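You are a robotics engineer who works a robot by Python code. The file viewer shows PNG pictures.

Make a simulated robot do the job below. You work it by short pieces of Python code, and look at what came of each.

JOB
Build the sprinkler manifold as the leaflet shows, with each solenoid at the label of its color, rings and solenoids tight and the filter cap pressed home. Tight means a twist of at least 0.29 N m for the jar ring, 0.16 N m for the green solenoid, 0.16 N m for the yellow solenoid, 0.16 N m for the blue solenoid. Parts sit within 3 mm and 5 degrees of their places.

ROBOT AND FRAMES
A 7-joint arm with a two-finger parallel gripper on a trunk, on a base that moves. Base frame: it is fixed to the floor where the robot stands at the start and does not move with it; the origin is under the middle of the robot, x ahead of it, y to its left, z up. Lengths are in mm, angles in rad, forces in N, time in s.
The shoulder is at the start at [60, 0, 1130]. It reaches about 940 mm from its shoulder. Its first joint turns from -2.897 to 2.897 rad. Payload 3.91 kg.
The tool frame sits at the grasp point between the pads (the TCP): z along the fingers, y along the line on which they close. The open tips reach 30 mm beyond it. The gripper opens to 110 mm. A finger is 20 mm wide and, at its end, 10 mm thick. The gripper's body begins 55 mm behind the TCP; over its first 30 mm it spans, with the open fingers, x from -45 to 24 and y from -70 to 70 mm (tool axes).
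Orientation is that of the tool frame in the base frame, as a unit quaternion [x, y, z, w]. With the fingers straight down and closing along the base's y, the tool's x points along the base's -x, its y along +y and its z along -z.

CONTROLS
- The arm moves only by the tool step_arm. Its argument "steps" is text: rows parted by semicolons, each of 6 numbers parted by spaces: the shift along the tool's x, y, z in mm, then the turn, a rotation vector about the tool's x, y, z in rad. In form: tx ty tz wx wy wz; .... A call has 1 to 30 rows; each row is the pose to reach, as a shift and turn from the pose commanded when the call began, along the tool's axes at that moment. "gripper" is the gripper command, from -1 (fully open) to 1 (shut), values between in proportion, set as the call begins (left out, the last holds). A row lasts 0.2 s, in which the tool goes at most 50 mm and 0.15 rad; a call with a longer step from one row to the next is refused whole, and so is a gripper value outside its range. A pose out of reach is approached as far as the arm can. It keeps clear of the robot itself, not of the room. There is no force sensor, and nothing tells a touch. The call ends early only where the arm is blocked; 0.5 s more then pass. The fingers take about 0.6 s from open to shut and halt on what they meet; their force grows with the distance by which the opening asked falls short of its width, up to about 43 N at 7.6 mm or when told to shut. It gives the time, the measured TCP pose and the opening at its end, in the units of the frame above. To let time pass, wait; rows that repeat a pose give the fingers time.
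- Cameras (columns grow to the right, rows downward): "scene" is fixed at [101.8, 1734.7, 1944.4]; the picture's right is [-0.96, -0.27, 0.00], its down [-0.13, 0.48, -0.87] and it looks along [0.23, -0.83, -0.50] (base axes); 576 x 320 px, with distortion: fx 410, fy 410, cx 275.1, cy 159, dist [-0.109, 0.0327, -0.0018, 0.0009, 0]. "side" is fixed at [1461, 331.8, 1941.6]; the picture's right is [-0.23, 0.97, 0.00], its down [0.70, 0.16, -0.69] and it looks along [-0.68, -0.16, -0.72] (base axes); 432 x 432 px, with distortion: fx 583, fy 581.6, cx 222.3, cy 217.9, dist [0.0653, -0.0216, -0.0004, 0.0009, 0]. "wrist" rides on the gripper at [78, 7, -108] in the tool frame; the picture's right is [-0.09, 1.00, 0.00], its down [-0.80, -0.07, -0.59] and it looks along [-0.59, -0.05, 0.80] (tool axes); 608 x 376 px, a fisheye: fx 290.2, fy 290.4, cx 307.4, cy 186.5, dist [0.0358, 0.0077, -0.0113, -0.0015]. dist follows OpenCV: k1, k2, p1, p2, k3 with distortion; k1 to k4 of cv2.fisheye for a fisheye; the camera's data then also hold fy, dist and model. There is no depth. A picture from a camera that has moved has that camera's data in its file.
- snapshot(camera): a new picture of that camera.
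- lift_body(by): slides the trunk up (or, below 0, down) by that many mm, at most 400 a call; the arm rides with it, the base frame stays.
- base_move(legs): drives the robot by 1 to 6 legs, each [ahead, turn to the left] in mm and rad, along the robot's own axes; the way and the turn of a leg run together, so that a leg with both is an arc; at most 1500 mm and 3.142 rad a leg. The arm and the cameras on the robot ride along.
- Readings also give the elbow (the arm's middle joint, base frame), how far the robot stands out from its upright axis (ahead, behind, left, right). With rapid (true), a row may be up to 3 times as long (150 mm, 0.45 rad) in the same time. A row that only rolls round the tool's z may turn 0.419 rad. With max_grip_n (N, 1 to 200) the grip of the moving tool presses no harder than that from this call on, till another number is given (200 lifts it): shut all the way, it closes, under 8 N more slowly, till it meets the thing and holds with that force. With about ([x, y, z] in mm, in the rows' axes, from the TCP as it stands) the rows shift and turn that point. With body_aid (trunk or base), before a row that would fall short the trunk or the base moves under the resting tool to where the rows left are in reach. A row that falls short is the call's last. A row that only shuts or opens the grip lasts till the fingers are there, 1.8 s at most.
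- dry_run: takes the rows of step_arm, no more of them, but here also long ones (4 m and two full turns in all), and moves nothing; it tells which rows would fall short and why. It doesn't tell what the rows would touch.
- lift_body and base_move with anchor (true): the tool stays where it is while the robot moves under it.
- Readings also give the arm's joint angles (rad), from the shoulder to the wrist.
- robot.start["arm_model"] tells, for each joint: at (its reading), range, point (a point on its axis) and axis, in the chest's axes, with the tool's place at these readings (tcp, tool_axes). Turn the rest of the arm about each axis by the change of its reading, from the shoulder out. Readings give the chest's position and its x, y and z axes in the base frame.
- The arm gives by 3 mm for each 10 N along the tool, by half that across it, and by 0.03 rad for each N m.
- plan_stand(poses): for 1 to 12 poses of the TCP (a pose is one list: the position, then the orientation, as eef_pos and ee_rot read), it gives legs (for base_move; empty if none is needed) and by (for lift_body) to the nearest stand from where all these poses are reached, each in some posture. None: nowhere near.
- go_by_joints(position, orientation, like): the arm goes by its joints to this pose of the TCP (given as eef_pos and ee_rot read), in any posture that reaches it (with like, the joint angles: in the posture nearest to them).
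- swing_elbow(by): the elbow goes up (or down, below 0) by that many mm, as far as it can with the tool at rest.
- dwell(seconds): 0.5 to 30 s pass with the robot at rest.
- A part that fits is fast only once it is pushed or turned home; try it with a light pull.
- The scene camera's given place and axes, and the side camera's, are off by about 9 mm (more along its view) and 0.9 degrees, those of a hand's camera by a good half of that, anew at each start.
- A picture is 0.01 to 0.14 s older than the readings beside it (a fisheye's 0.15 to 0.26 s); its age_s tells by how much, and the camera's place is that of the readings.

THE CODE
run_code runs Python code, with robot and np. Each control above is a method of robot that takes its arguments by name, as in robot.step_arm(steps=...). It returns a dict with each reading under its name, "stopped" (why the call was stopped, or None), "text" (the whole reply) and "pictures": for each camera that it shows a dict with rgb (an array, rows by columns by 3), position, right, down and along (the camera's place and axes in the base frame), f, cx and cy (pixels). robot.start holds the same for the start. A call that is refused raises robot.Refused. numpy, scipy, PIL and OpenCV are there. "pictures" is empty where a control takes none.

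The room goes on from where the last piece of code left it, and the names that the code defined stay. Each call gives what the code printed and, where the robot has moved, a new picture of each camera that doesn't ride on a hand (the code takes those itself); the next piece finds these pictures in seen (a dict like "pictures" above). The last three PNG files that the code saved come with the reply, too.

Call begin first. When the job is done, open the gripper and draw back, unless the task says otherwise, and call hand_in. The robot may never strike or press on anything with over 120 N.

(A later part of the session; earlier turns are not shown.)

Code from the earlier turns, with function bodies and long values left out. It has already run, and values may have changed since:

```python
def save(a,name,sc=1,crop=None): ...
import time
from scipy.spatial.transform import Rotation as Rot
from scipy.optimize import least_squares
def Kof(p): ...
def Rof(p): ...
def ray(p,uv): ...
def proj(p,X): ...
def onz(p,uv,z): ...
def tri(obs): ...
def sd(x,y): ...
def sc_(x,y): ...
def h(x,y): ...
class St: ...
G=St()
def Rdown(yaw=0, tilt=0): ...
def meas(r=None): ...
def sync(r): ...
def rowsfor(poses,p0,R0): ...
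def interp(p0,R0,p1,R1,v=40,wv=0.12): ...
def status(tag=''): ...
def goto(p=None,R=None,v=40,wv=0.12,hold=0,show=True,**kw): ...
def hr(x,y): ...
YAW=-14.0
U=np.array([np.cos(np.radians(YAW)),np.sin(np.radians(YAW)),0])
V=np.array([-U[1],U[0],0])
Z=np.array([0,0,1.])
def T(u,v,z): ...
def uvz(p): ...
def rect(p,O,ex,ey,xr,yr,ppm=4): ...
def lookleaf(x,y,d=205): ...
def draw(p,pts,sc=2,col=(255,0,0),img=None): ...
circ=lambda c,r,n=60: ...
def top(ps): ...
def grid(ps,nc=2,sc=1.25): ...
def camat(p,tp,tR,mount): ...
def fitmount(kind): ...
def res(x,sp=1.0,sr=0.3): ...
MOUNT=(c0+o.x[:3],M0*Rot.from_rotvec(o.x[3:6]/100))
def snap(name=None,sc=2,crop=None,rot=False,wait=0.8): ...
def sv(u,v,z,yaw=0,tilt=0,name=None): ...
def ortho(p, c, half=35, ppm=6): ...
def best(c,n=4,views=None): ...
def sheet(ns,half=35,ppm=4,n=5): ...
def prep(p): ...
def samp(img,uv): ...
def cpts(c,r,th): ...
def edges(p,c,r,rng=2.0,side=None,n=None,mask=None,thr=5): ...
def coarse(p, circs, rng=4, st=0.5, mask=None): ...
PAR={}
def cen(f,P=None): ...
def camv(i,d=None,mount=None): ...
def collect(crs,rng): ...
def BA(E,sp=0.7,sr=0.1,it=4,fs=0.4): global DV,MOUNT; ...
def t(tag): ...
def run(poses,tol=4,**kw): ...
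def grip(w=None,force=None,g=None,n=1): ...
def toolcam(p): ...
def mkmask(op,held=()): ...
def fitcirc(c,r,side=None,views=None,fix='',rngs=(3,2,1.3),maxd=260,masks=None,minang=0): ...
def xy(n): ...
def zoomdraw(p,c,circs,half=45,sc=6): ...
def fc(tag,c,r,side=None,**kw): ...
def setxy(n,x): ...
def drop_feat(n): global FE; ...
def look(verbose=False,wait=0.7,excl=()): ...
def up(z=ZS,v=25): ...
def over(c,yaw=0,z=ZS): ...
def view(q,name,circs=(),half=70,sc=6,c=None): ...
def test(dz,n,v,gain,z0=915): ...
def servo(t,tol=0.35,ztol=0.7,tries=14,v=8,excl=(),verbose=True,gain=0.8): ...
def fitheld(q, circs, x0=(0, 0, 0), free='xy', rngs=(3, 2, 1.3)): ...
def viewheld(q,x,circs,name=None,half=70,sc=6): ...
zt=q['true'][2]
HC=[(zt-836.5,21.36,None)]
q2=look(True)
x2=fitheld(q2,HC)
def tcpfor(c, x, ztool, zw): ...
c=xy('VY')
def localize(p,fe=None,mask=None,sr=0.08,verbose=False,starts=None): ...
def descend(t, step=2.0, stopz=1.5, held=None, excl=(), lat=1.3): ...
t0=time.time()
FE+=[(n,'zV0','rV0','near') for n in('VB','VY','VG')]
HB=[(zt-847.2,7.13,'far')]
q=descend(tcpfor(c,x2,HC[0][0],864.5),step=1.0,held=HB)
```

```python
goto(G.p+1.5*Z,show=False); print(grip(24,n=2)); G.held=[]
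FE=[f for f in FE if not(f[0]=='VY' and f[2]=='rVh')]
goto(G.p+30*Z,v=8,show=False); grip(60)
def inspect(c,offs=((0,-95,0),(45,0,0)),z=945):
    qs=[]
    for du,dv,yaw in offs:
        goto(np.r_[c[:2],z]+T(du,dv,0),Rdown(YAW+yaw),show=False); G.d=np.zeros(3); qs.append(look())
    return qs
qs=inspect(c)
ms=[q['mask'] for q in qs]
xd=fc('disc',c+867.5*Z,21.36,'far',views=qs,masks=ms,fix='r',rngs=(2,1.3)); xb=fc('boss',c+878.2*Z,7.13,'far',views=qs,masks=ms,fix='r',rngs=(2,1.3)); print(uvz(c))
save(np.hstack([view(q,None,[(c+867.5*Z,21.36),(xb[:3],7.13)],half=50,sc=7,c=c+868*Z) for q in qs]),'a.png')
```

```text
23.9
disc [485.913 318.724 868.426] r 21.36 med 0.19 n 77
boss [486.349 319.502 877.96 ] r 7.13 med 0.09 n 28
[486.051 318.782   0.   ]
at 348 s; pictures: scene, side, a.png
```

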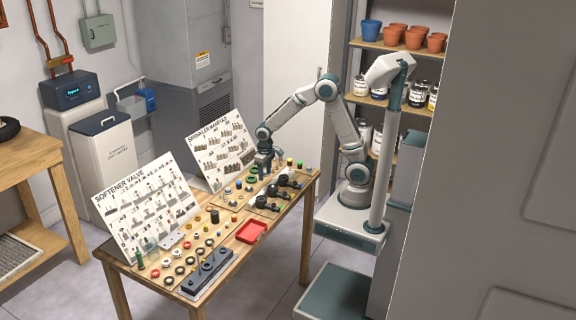

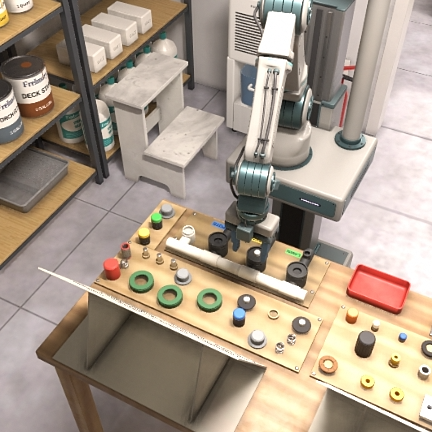

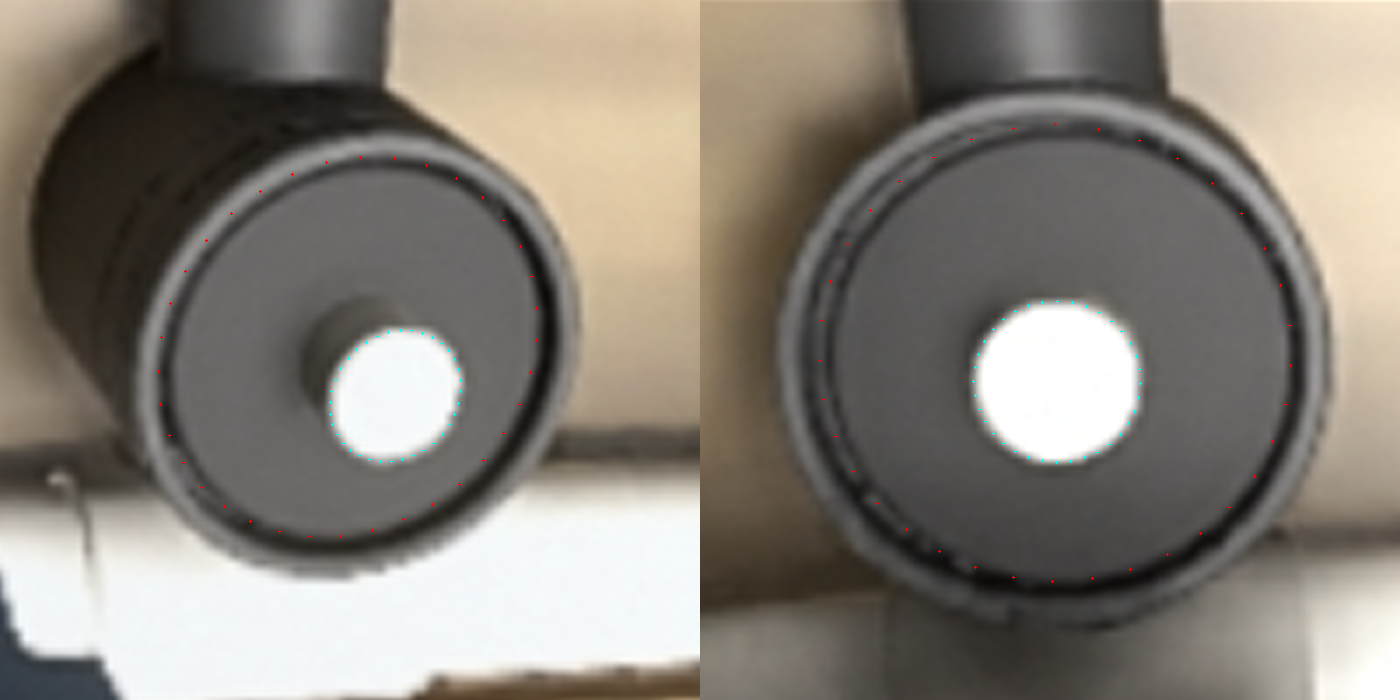

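```python
setxy('bossY',xb); PAR['zBoss']=878.1; FE+=[('bossY','zBoss','rDb','far')]
def diaphragm(n,vn):
    global FE
    c=xy(n); over(c); grip(36); goto(c+890*Z,v=25,show=False); look()
    q=servo(c+871*Z,v=5,tol=0.5); zt=q['true'][2]
    op=grip(g=1,force=15,n=2); print('open',op); drop_feat(n); assert 11<op<15
    HC=[(zt-836.5,21.36,None)]; G.held=[(22,zt-848,zt-828)]
    goto(G.p+25*Z,v=6,show=False); q2=look(); x2=fitheld(q2,HC); assert np.abs(x2).max()<1.5
    a=viewheld(q2,x2,HC,half=60,sc=5)
    c=xy(vn); over(c); goto(c+925*Z,v=20,show=False); look()
    q=servo(tcpfor(c,x2,HC[0][0],874.5),v=5)
    q=descend(tcpfor(c,x2,HC[0][0],865.3),step=2.0)
    ztop=q['true'][2]-HC[0][0]; print('disc top',ztop)
    save(np.hstack([a,view(q,None,[(c+870*Z,22.67)],half=60,sc=5)]),'a.png')
    assert ztop<868.3
    goto(G.p+1.0*Z,show=False); grip(24,n=2); G.held=[]
    FE=[f for f in FE if not(f[0]==vn and f[2]=='rVh')]
    goto(G.p+30*Z,v=8,show=False); grip(60)
    qs=inspect(c); ms=[q['mask'] for q in qs]
    xb=fc('boss',c+878.2*Z,7.13,'far',views=qs,masks=ms,fix='r',rngs=(2.5,2,1.3)); print(uvz(c))
    setxy('boss'+vn[1],xb); FE+=[('boss'+vn[1],'zBoss','rDb','far')]
    save(np.hstack([view(q,None,[(c+867.5*Z,21.36),(xb[:3],7.13)],half=50,sc=6,c=c+868*Z) for q in qs]),'b.png')
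diaphragm('D3','VG')
```

```text
note: off by [2.192 0.126 3.7  ] deg 0.4
note: off by [-0.402  1.85   3.6  ] deg 0.4
note: off by [-3.546 -0.329  2.748] deg 0.4
servo [600.089 485.195 871.   ] err [ 0.305  0.058 -0.535] tries 9 n 222 med 0.20
open 13.0
held [ 0.083 -0.253  0.   ] med 0.27 n 31
servo [484.853 423.928 908.465] err [ 0.187 -0.137 -0.596] tries 4 n 296 med 0.23
  z 906.21 exy [0.39  0.084] lag 0.34 rot [ 0.055 -0.021 -0.02 ] med 0.23
  z 903.94 exy [0.571 0.248] lag 0.07 rot [ 0.01  -0.031 -0.053] med 0.25
  z 902.24 exy [-0.125  0.053] lag 0.37 rot [ 0.039 -0.066  0.042] med 0.25
  z 901.13 exy [ 0.22  -0.331] lag 1.26 rot [ 0.03  -0.06   0.032] med 0.25
  z 901.05 exy [ 0.261 -0.41 ] lag 1.79 rot [ 0.054 -0.061  0.043] med 0.25
  contact
disc top 867.0888527587424
boss [485.526 423.427 877.737] r 7.13 med 0.07 n 28
[484.77  423.675   0.   ]
at 393 s; pictures: scene, side, a.png, b.png
```

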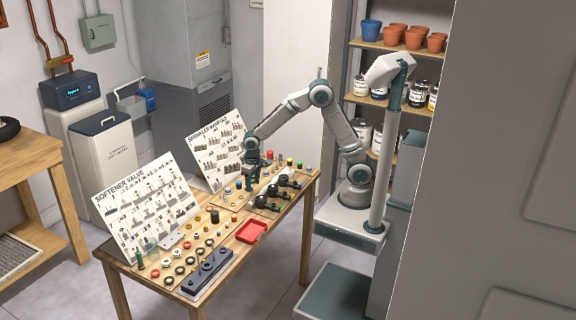

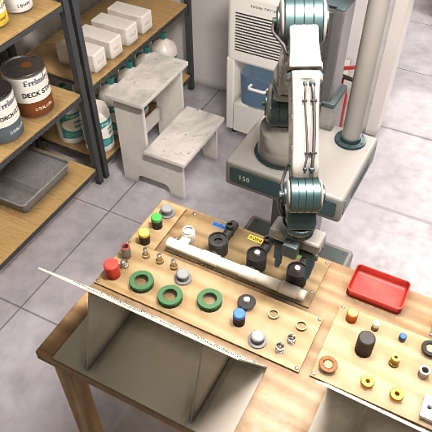

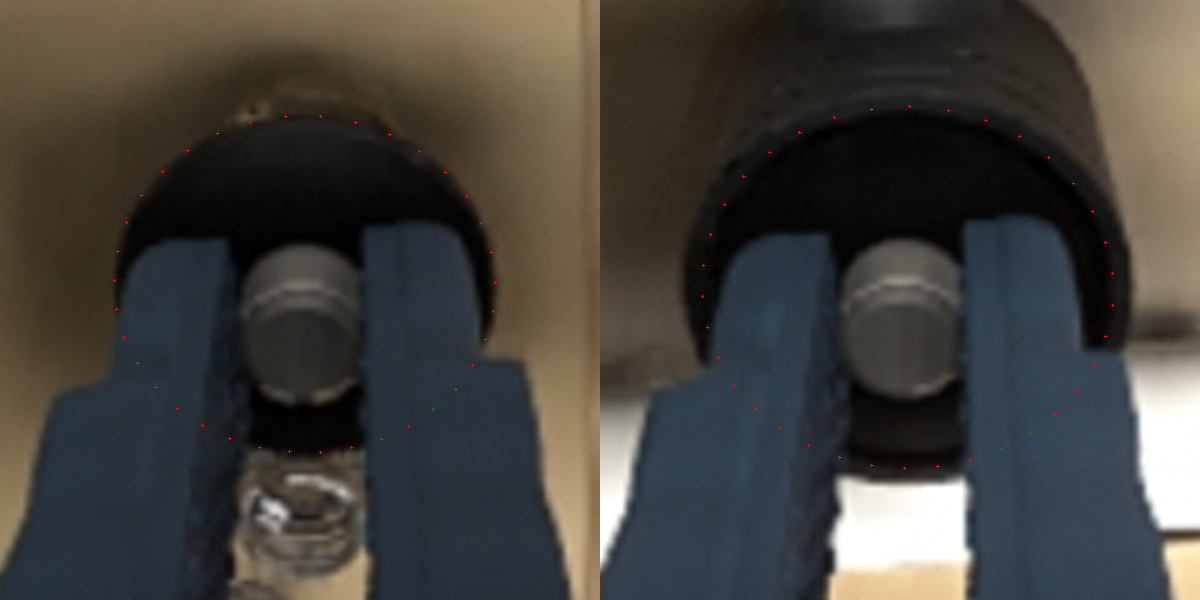

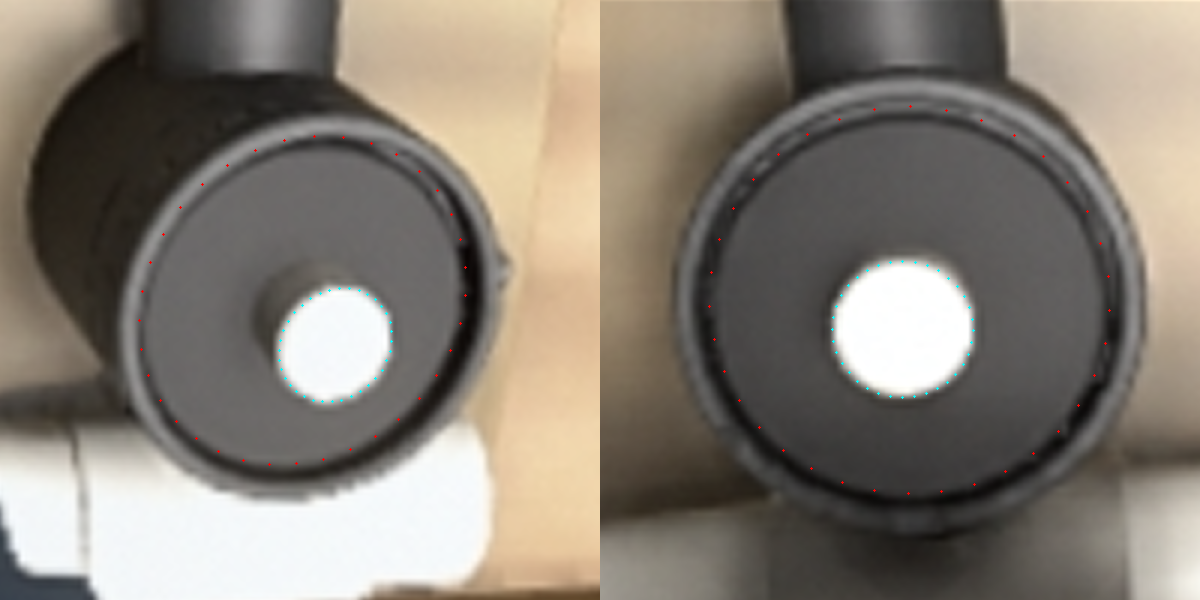

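```python
G.p=G.p+2.2*Z-0.6*U
diaphragm('D1','VB')
```

```text
servo [601.714 349.071 871.   ] err [-0.011  0.219  0.009] tries 2 n 216 med 0.23
open 13.0
held [ 1.052 -0.283  0.   ] med 0.27 n 35
servo [488.454 214.032 909.009] err [-0.179 -0.243 -0.182] tries 2 n 434 med 0.23
  z 907.16 exy [-0.15  -0.939] lag 0.33 rot [-0.056  0.012  0.045] med 0.24
  z 906.66 exy [-0.276 -0.751] lag 1.83 rot [-0.043  0.006  0.024] med 0.25
  contact
disc top 872.1506922996826
Traceback (most recent call last):
  File "code33", line 3, in <module>
    diaphragm('D1','VB')
    ~~~~~~~~~^^^^^^^^^^^
  File "code32", line 16, in diaphragm
    assert ztop<868.3
           ^^^^^^^^^^
AssertionError
at 415 s; pictures: scene, side, a.png
```

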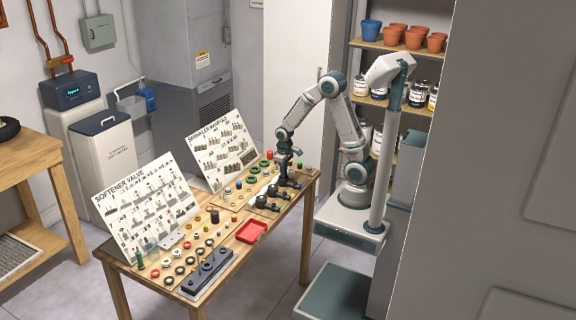

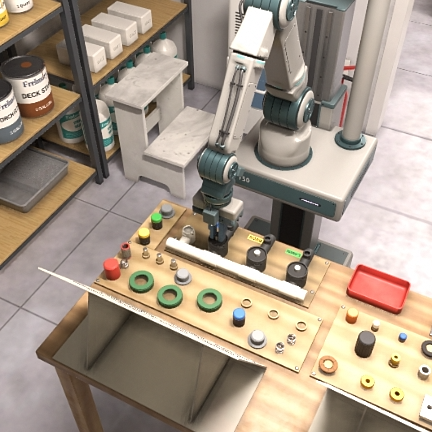

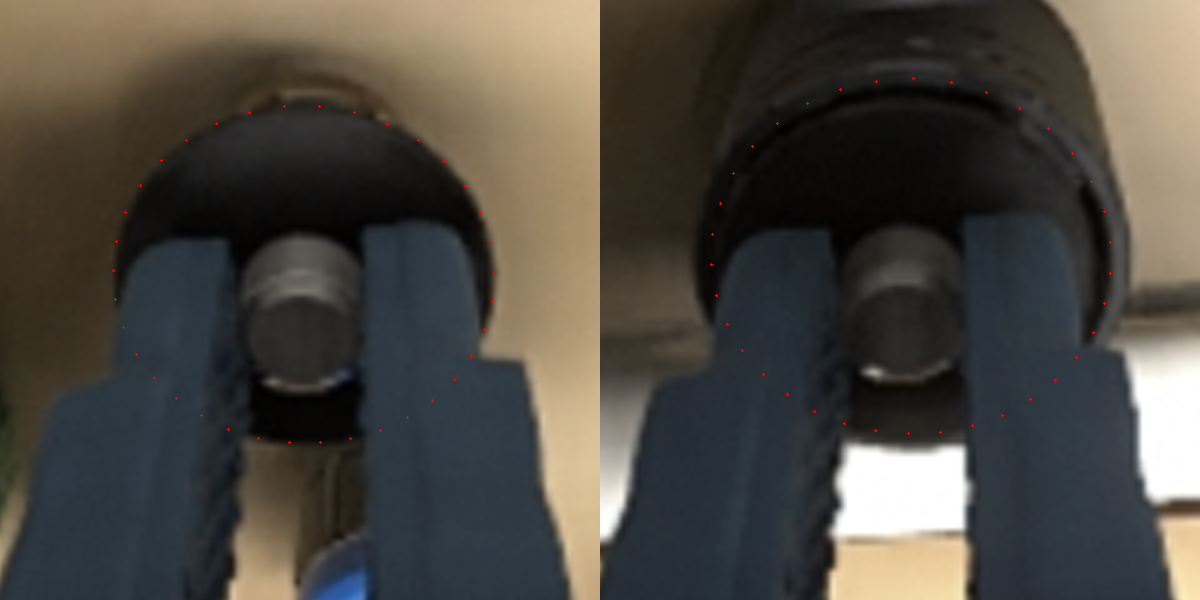

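```python
def insert(tf,z_above,z_seat,z_in,tol=0.3,step=1.5,ok=1.0,tries=5,lat=0.55,push=2.2,excl=(),stopz=1.6):
    # tf(z): TCP place for part height z; z_in: part height below which the part is guided
    off=tf(0)[2]
    for k in range(tries):
        q=servo(tf(z_above),tol=tol,v=4,excl=excl); d0=G.d.copy(); t=tf(z_seat); again=False
        while True:
            rem=(G.p+d0)[2]-(t[2]-push)
            if rem<0.05: break
            goto(G.p-min(step,rem)*Z,show=False); q=look(excl=excl); e=q['true']-t; z=q['true'][2]-off; lag=G.d[2]-d0[2]
            print('  z %.2f'%z,'exy',uvz(e)[:2].round(2),'lag %.2f'%lag,'med %.2f'%q['med'])
            if z>z_in and np.hypot(e[0],e[1])>lat: again=True; break
            if lag>stopz:
                if lag>stopz+1.2 or z<z_seat+ok: break
        if not again and z<z_seat+ok: return q,z,True
        print('  retry'); 
        if k<tries-1: goto(G.p+max(0.0,tf(z_above)[2]-d0[2]-G.p[2])*Z,v=3,show=False); look(excl=excl)
    return q,z,False
goto(G.p+5*Z,v=3,show=False); q=look(True)
HC=[(871.0-836.5,21.36,None)]; x2=fitheld(q,HC); fitheld(q,[(871-847.2,7.13,'far')])
c=xy('VB'); x2=np.array([1.0,-0.2,0])
q,z,ok=insert(lambda z:tcpfor(c,x2,HC[0][0],z),874,867.3,872,ok=1.2); print(z,ok)
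view(q,'a.png',[(c+870*Z,22.67)])
```

```text
loc [-0.707  0.749 -0.899] [-0.03   0.039  0.029] n 443 med 0.24 | read [ 0.096  0.88  -1.463] sd [0.08 0.08 0.06]
held [ 1.113 -0.297  0.   ] med 0.16 n 32
held [ 0.483 -0.545  0.   ] med 0.05 n 4
servo [488.402 213.95  908.5  ] err [-0.129 -0.038  0.071] tries 11 n 460 med 0.23
  z 872.96 exy [-0.12 -0.04] lag 0.39 med 0.23
  z 870.85 exy [-0.03  0.1 ] lag -0.22 med 0.23
  z 869.31 exy [ 0.04 -0.01] lag -0.26 med 0.25
  z 868.10 exy [0.09 0.21] lag 0.03 med 0.25
  z 867.24 exy [0.23 0.07] lag 0.67 med 0.25
  z 867.23 exy [0.24 0.05] lag 2.13 med 0.25
867.2299451875036 True
at 436 s; pictures: scene, side, a.png
```

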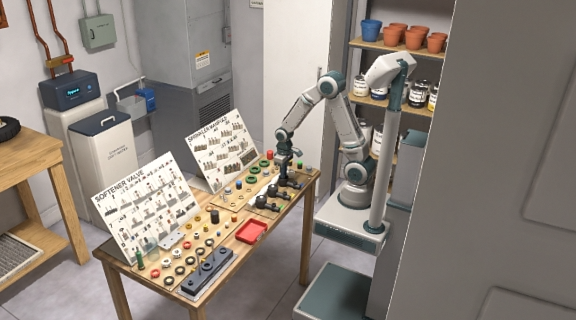

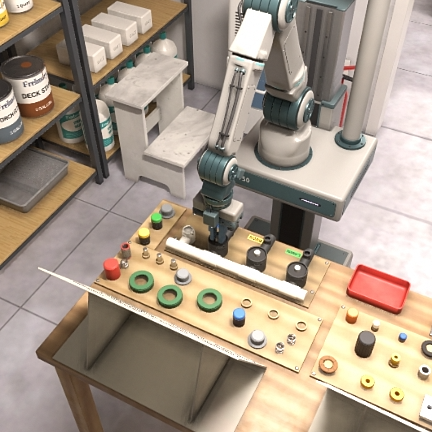

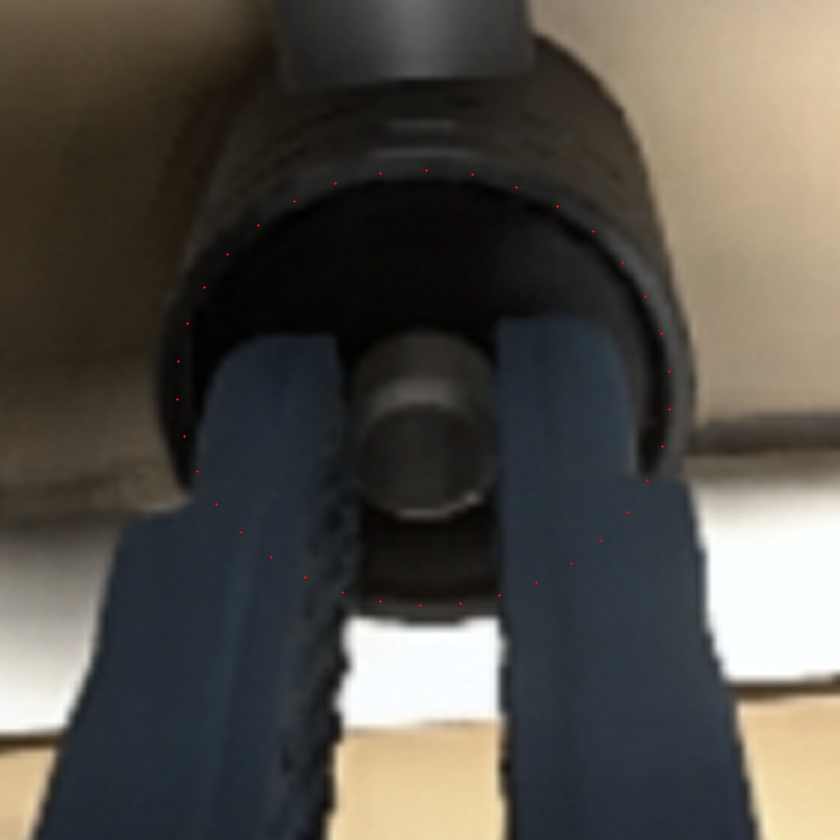

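```python
goto(G.p+1.5*Z,show=False); grip(24,n=2); G.held=[]
FE=[f for f in FE if not(f[0]=='VB' and f[2]=='rVh')]
goto(G.p+30*Z,v=8,show=False); grip(70)
qs=inspect(c); ms=[q['mask'] for q in qs]
xb=fc('boss',c+878.2*Z,7.13,'far',views=qs,masks=ms,fix='r',rngs=(2.5,2,1.3)); print(uvz(c))
setxy('bossB',xb); FE+=[('bossB','zBoss','rDb','far')]
save(np.hstack([view(q,None,[(c+867.5*Z,21.36),(xb[:3],7.13)],half=50,sc=6,c=c+868*Z) for q in qs]),'a.png')
c=(xy('S2')+xy('S3'))/2; over(c)
qS=inspect(c,((10,0,0),(0,50,0),(0,-45,0),(0,0,-90),(0,0,60)),z=905)
cs=[(xy(n)+z*Z,9.3) for n in('S2','S3') for z in(828.5,846)]
save(np.vstack([np.hstack([view(q,None,cs,half=50,sc=6,c=c+837*Z) for q in qq]) for qq in(qS[:3],qS[2:])]),'b.png')
```

```text
boss [487.475 214.05  877.833] r 7.13 med 0.06 n 28
[487.402 213.75    0.   ]
  ! vision vs reading [-2.044  0.162  4.199] med 0.48 n 61
at 459 s; pictures: scene, side, a.png, b.png
```

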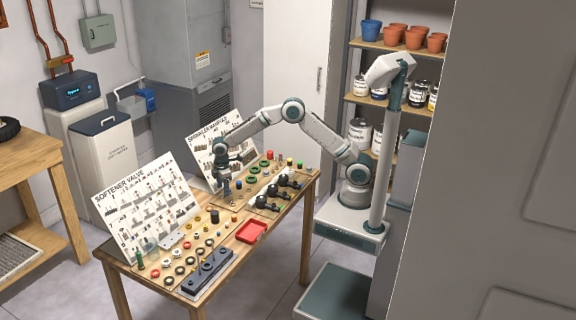

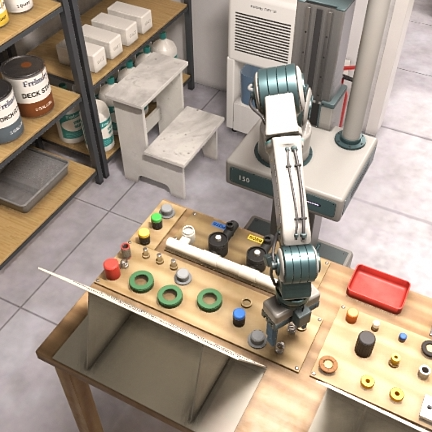

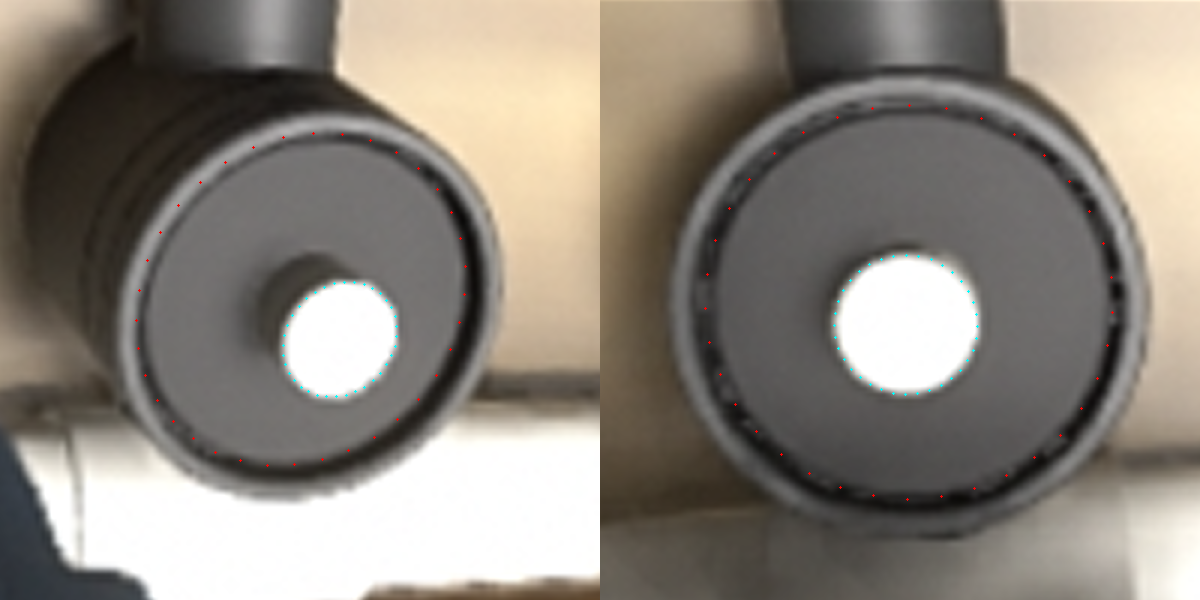

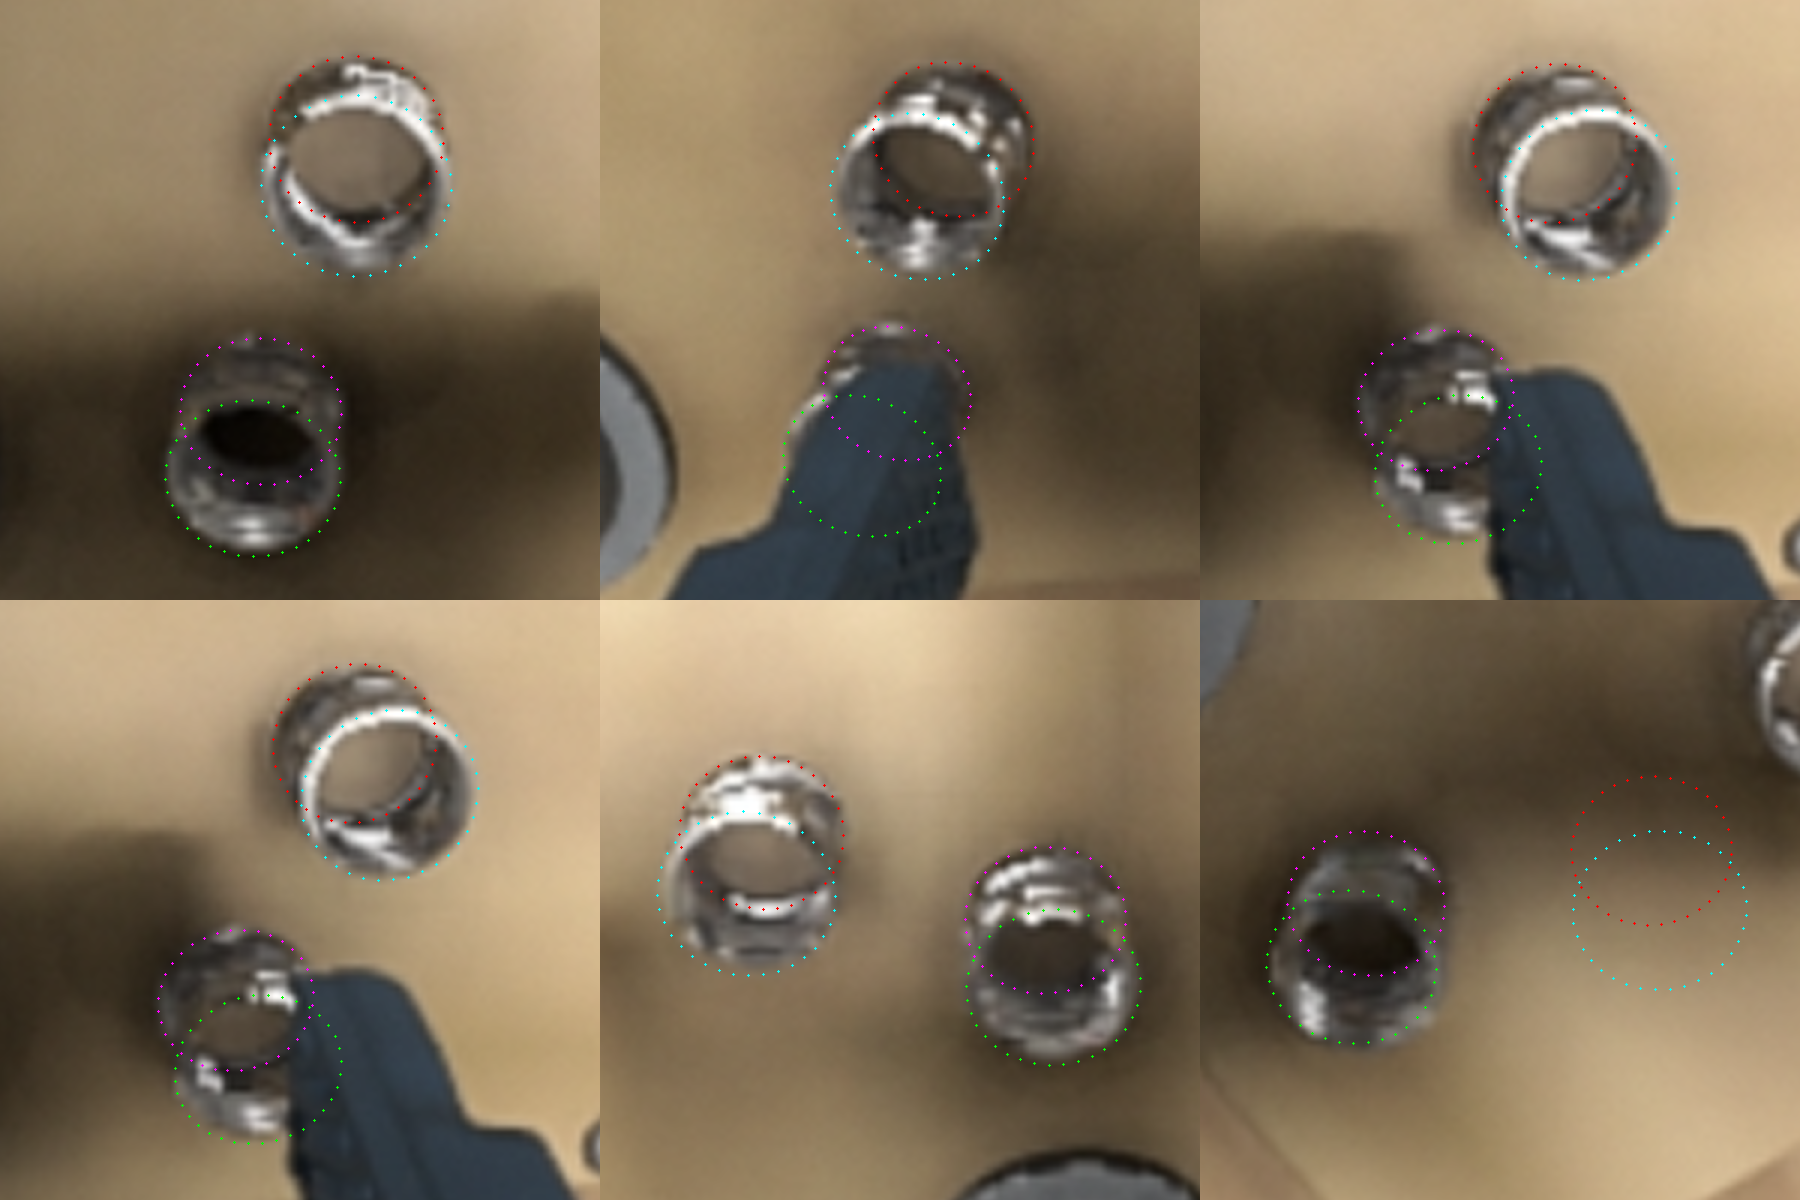

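```python
print(G.last['text'])
for q in qS: print(uvz(q['tcp']),uvz(q['cmd']),q['q'],q['open'])
save(grid(qS[2:],1,2),'a.png')
save(seen['side']['rgb'],'b.png',6,(210,260,340,380))
```

```text
time: 459.3
eef_pos: [757.0, 298.3, 904.7]
ee_rot: [-0.391, 0.921, 0.001, 0.0]
opening: 69.7
joint angles: [-0.251, 0.808, 0.29, 1.396, -0.25, 0.972, -0.457]
elbow: [459.6, 201.9, 1274.3]
trunk travel left (down, up): [-485.0, 125.0]
robot x, y, heading: [105.2, 201.8, -0.25]
stands out: [670.0, 250.0, 308.0, 258.0]
chest position: [103.5, 204.2, 1039.8]
chest axes: [[0.9691, -0.2466, -0.0001], [0.2466, 0.9691, -0.0002], [0.0001, 0.0001, 1.0]]
[671.735 472.956 903.3  ] [671.85  473.075 905.   ] [-0.394  0.817  0.052  1.347 -0.049  0.977  0.452] 69.7
[662.477 521.663 903.7  ] [661.85  523.075 905.   ] [-0.473  0.85   0.052  1.283 -0.049  1.009  0.529] 69.7
[662.297 428.966 904.7  ] [661.85  428.075 905.   ] [-0.332  0.75   0.051  1.473 -0.045  0.918  0.389] 69.7
[661.525 474.224 905.8  ] [661.85  473.075 905.   ] [-0.628  0.813 -0.319  1.395  0.278  0.976  1.81 ] 69.7
[662.349 472.574 904.7  ] [661.85  473.075 905.   ] [-0.251  0.808  0.29   1.396 -0.25   0.972 -0.457] 69.7
at 459 s; pictures: a.png, b.png
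```

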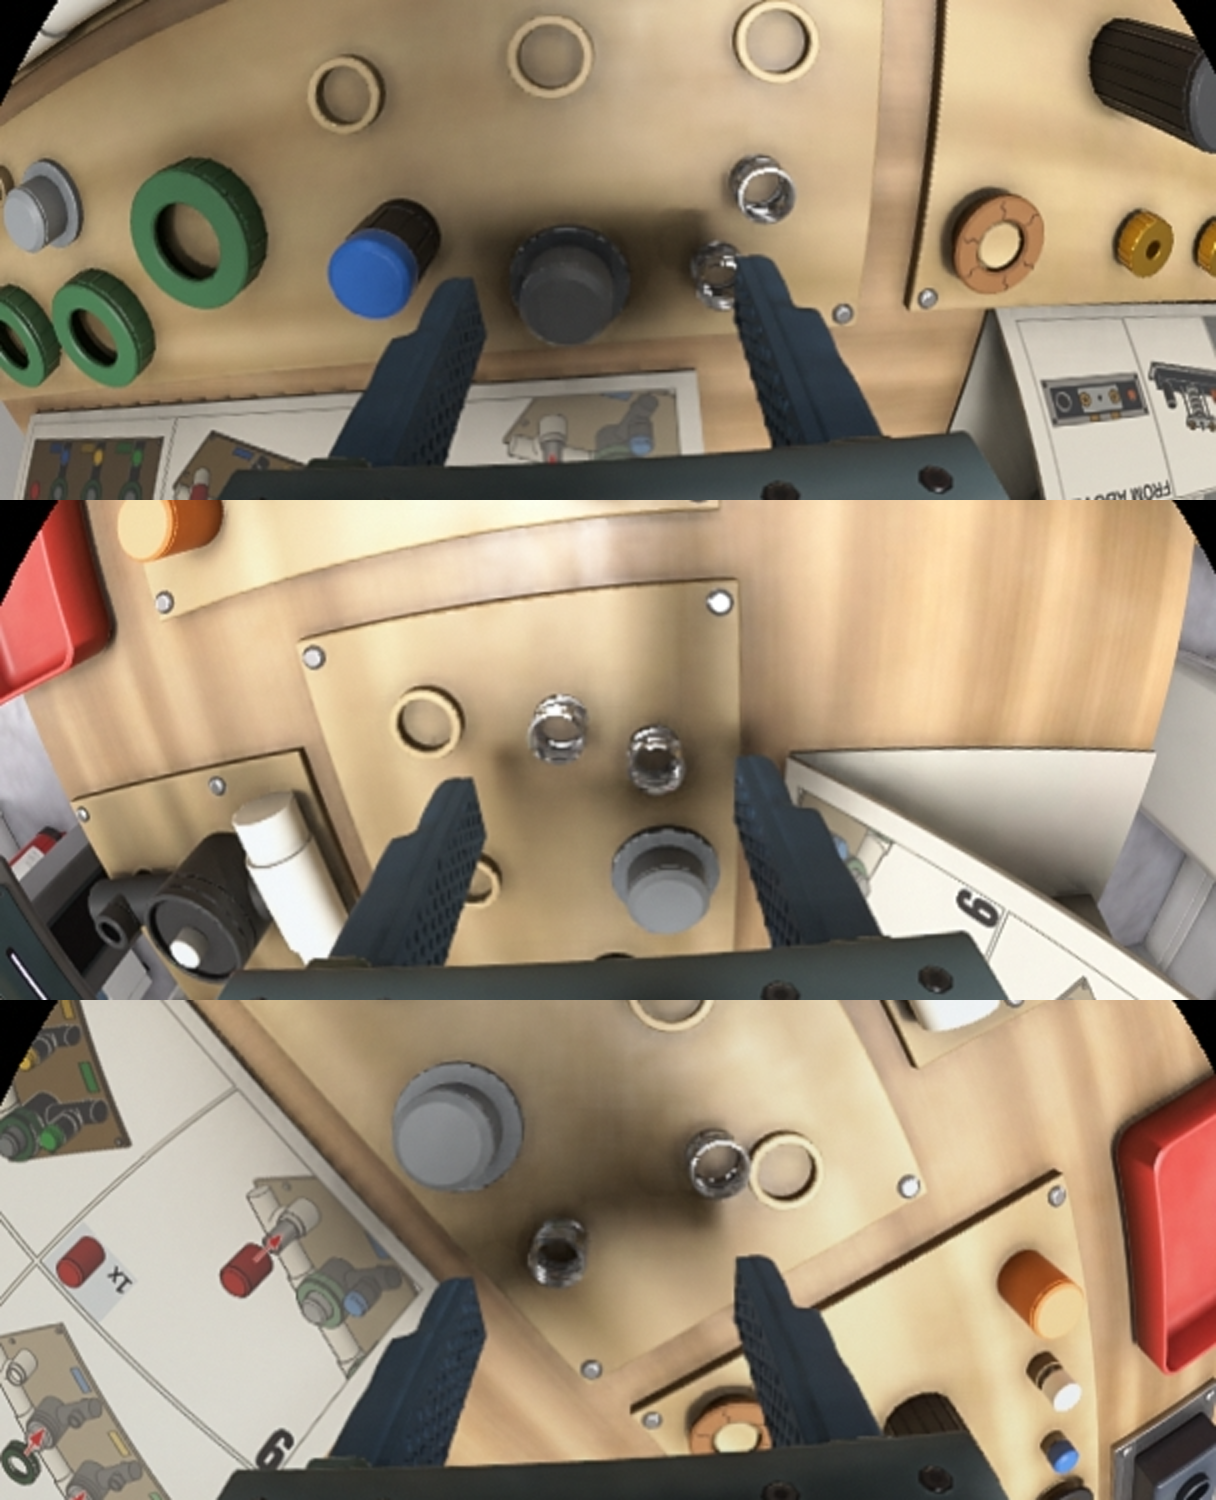

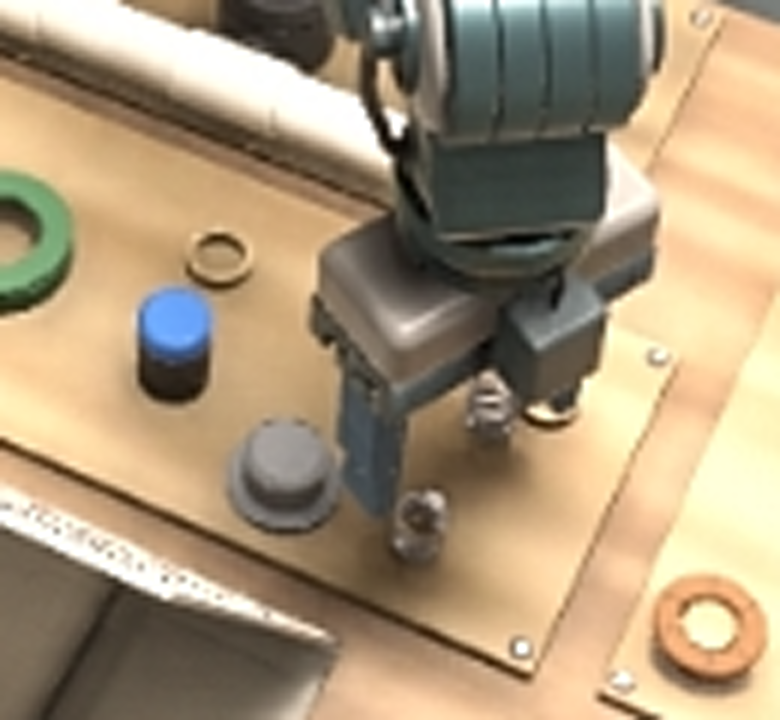

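```python
ms=[q['mask'] for q in qS[:3]]
for n in('D1','D2','D3'):
    a=fc('collar out',xy(n)+834*Z,13,'far',views=qS[:4],masks=[q['mask'] for q in qS[:4]],rngs=(2.5,2,1.3)); b=fc('collar in',xy(n)+834*Z,10.3,None,views=qS[:4],masks=[q['mask'] for q in qS[:4]],rngs=(2.5,2,1.3)); print(uvz(xy(n)))
robot.dwell(seconds=3); p=snap()
print('change while resting',np.abs(p['rgb'].astype(int)-qS[4]['rgb']).max(2).max())
goto(R=Rdown(YAW),p=T(650,440,940),show=False); G.d=np.zeros(3); qa=look(True)
save(np.vstack([grid([p],1,2),draw(qa,np.vstack([circ(cen(f),PAR[f[2]],24) for f in FE]),2)[:500]]),'a.png')
```

```text
collar out [601.67  349.416 834.851] r 12.31 med 0.09 n 54
collar in [601.648 349.598 834.224] r 9.77 med 0.14 n 102
[601.714 349.071   0.   ]
collar out [600.848 417.307 834.578] r 12.45 med 0.09 n 83
collar in [600.788 417.383 833.865] r 9.97 med 0.19 n 113
[600.93  417.073   0.   ]
collar out [600.116 485.134 834.654] r 12.31 med 0.15 n 82
collar in [600.123 485.174 833.272] r 10.11 med 0.21 n 125
[600.089 485.195   0.   ]
change while resting 134
loc [-0.161  0.276 -1.21 ] [ 0.038  0.007 -0.022] n 203 med 0.22 | read [ 0.347  0.518 -1.5  ] sd [0.22 0.2  0.33]
at 466 s; pictures: scene, side, a.png
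```

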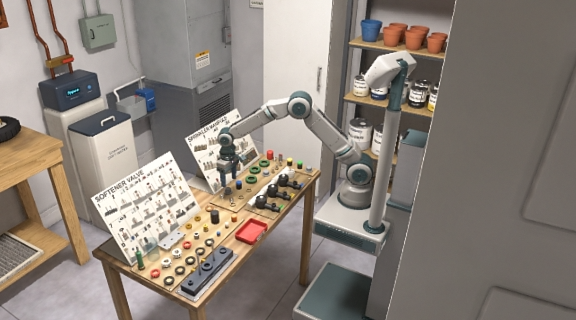

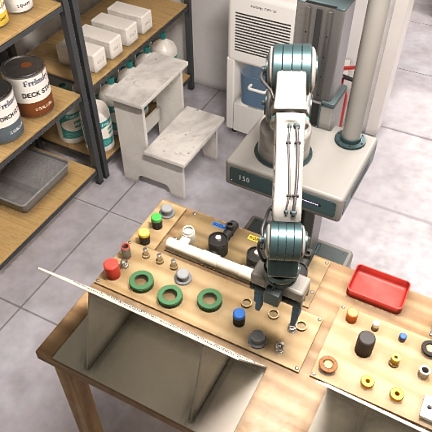

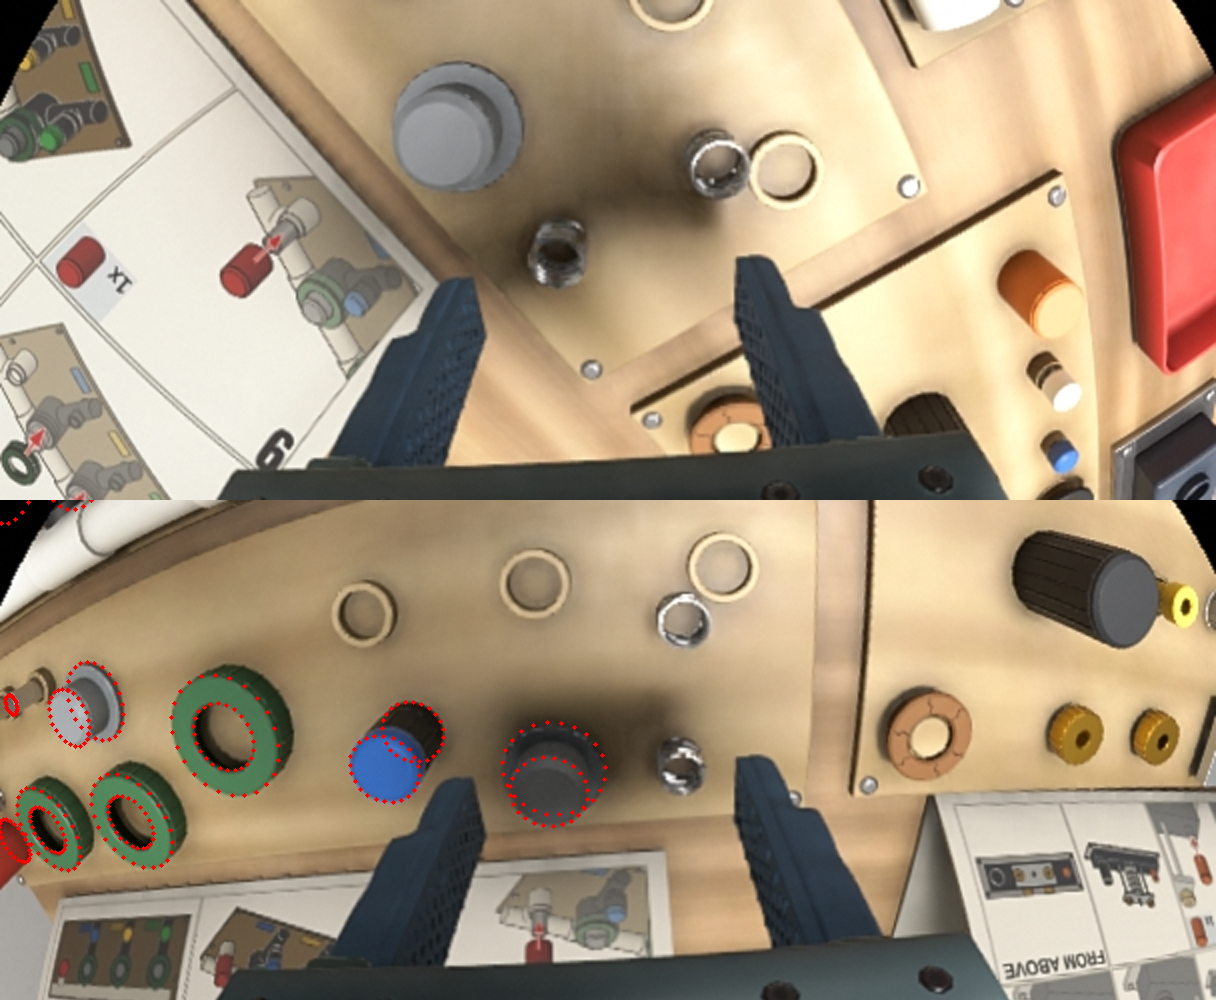

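```python
for n in('D1','D2','D3'): setxy('C'+n[1],xy(n)+0.15*V)
PAR.update(zC=834.6,rCo=12.36,zCi=833.9,rCi=9.95); FE+=[('C'+k,'zC','rCo','far') for k in '123']+[('C'+k,'zCi','rCi',None) for k in '123']
def fitobj(views,c,circs,rngs=(3,2,1.3),freer=False,tag=''):
    # circs: (z,r,side); common xy
    x=np.r_[c[:2],0.,0.]; fi=[0,1]+([3] if freer else [])
    for rng in rngs:
        Es=[(p,z,r,edges(p,x[:3]+z*Z,r+x[3],rng,s_,mask=p.get('mask'))) for p in views for z,r,s_ in circs]; Es=[e for e in Es if e[3] is not None]
        def rf(y):
            o=x.copy(); o[fi]=y
            return np.concatenate([((proj(p,cpts(o[:3]+z*Z,r+o[3],e[0]))-e[1])*e[2]).sum(1)*np.sqrt(e[3]) for p,z,r,e in Es])
        o=least_squares(rf,x[fi],loss='cauchy',f_scale=rng/4); x[fi]=o.x
    print(tag,'at',uvz(x[:3])[:2],'dr %.2f med %.2f n %d'%(x[3],np.median(np.abs(o.fun)),len(o.fun)))
    return x[:3]
SPR=[(828.8,9.0,'near'),(845.2,9.0,'far')]
c=onz(qa,h(683,120),840)*[1,1,0]
qs=inspect(c,((35,0,0),(10,0,0),(15,30,0),(15,-30,0)),z=905)
for q in qs: fitobj([q],c,SPR,freer=True)
c=fitobj(qs,c,SPR,freer=True); setxy('S2',c)
save(np.hstack([view(q,None,[(c+z*Z,r) for z,r,_ in SPR],half=28,sc=8,c=c+837*Z) for q in qs]),'a.png')
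```

```text
note: off by [3.389 1.958 1.1  ] deg 0.2
 at [617.3   469.977] dr -1.37 med 0.27 n 30
 at [618.511 469.087] dr -0.16 med 0.46 n 32
 at [618.67  469.551] dr -0.71 med 0.30 n 27
 at [618.211 468.744] dr -0.23 med 0.32 n 35
 at [618.321 468.969] dr -0.35 med 0.56 n 129
at 472 s; pictures: scene, side, a.png
```

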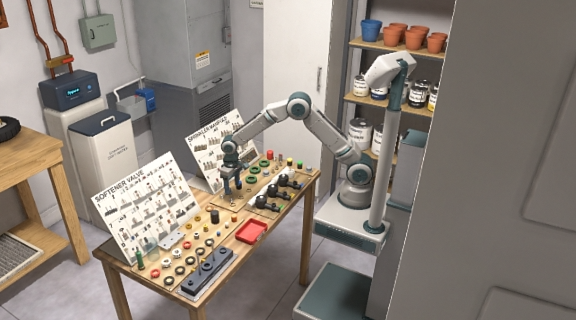

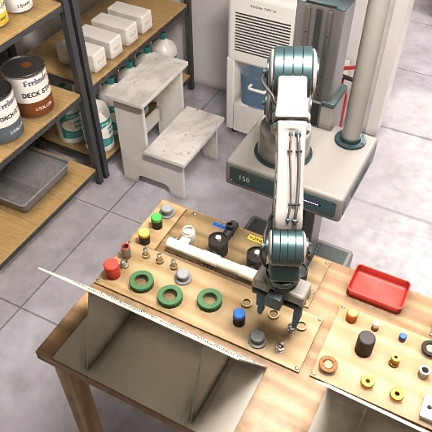

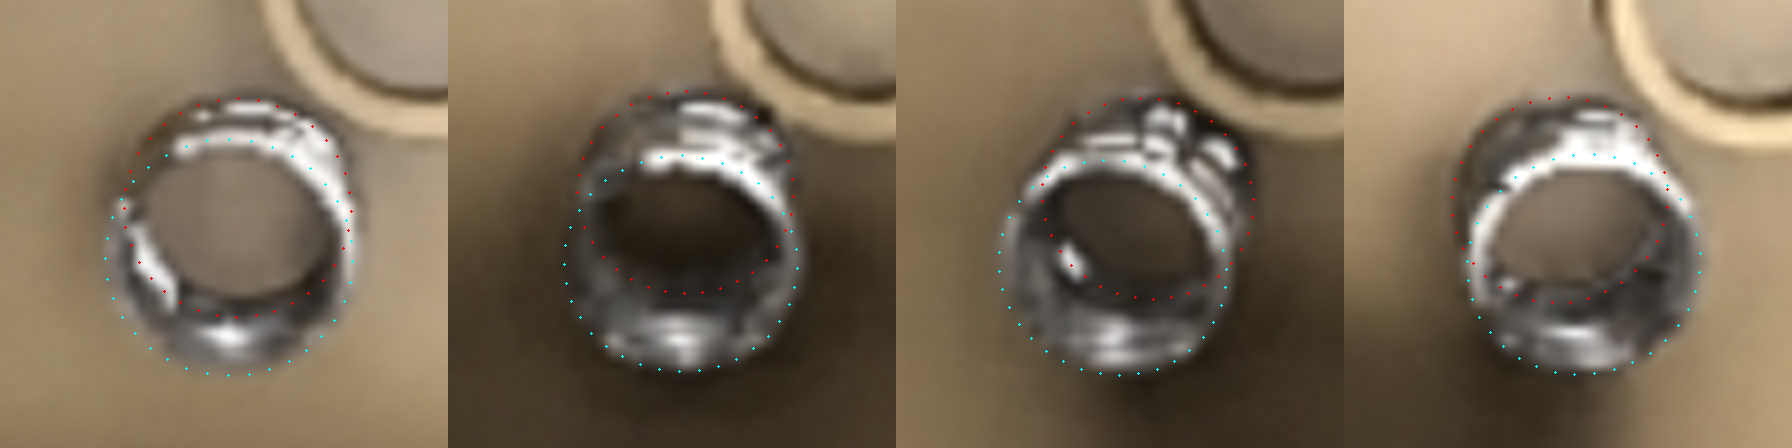

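```python
def pinch(c,z,yaw,w,force=8,tol=0.5,zh=22):
    goto(np.r_[c[:2],max(G.p[2],z+zh+10)],Rdown(YAW+yaw),show=False); G.d=np.zeros(3)
    if abs(G.last['opening']-w)>2: grip(w)
    goto(np.r_[c[:2],z+zh],v=20,show=False); look()
    q=servo(np.r_[c[:2],z],v=5,tol=tol)
    op=grip(g=1,force=force,n=2); q2=look(); print('opening',op,'tcp',uvz(q2['true']),'moved',uvz(q2['true']-q['true']),'sd',q2['sd'].round(2))
    return q,q2,op
c=T(618.3,469.3,0)
qa,qb,op=pinch(c,867.5,90,36)
SH=lambda zt:[(zt-828.8,9.0,'near'),(zt-845.2,9.0,'far')]
x=fitheld(qb,SH(qb['true'][2])); a1=viewheld(qb,x,SH(qb['true'][2]),half=40,sc=8); a0=viewheld(qa,x*0,SH(qa['true'][2]),half=40,sc=8)
grip(34,n=2); qr=look(); a2=viewheld(qr,x,SH(qr['true'][2]),half=40,sc=8); print(uvz(qr['true']))
save(np.hstack([a0,a1,a2]),'a.png')
```

```text
servo [618.3 469.3 867.5] err [ 0.438 -0.006 -0.287] tries 2 n 218 med 0.30
opening 17.4 tcp [618.607 469.703 867.201] moved [-0.132  0.409 -0.012] sd [0.08 0.07 0.13]
held [ 0.918 -0.314  0.   ] med 0.18 n 16
[618.602 469.861 867.15 ]
at 486 s; pictures: scene, side, a.png
```

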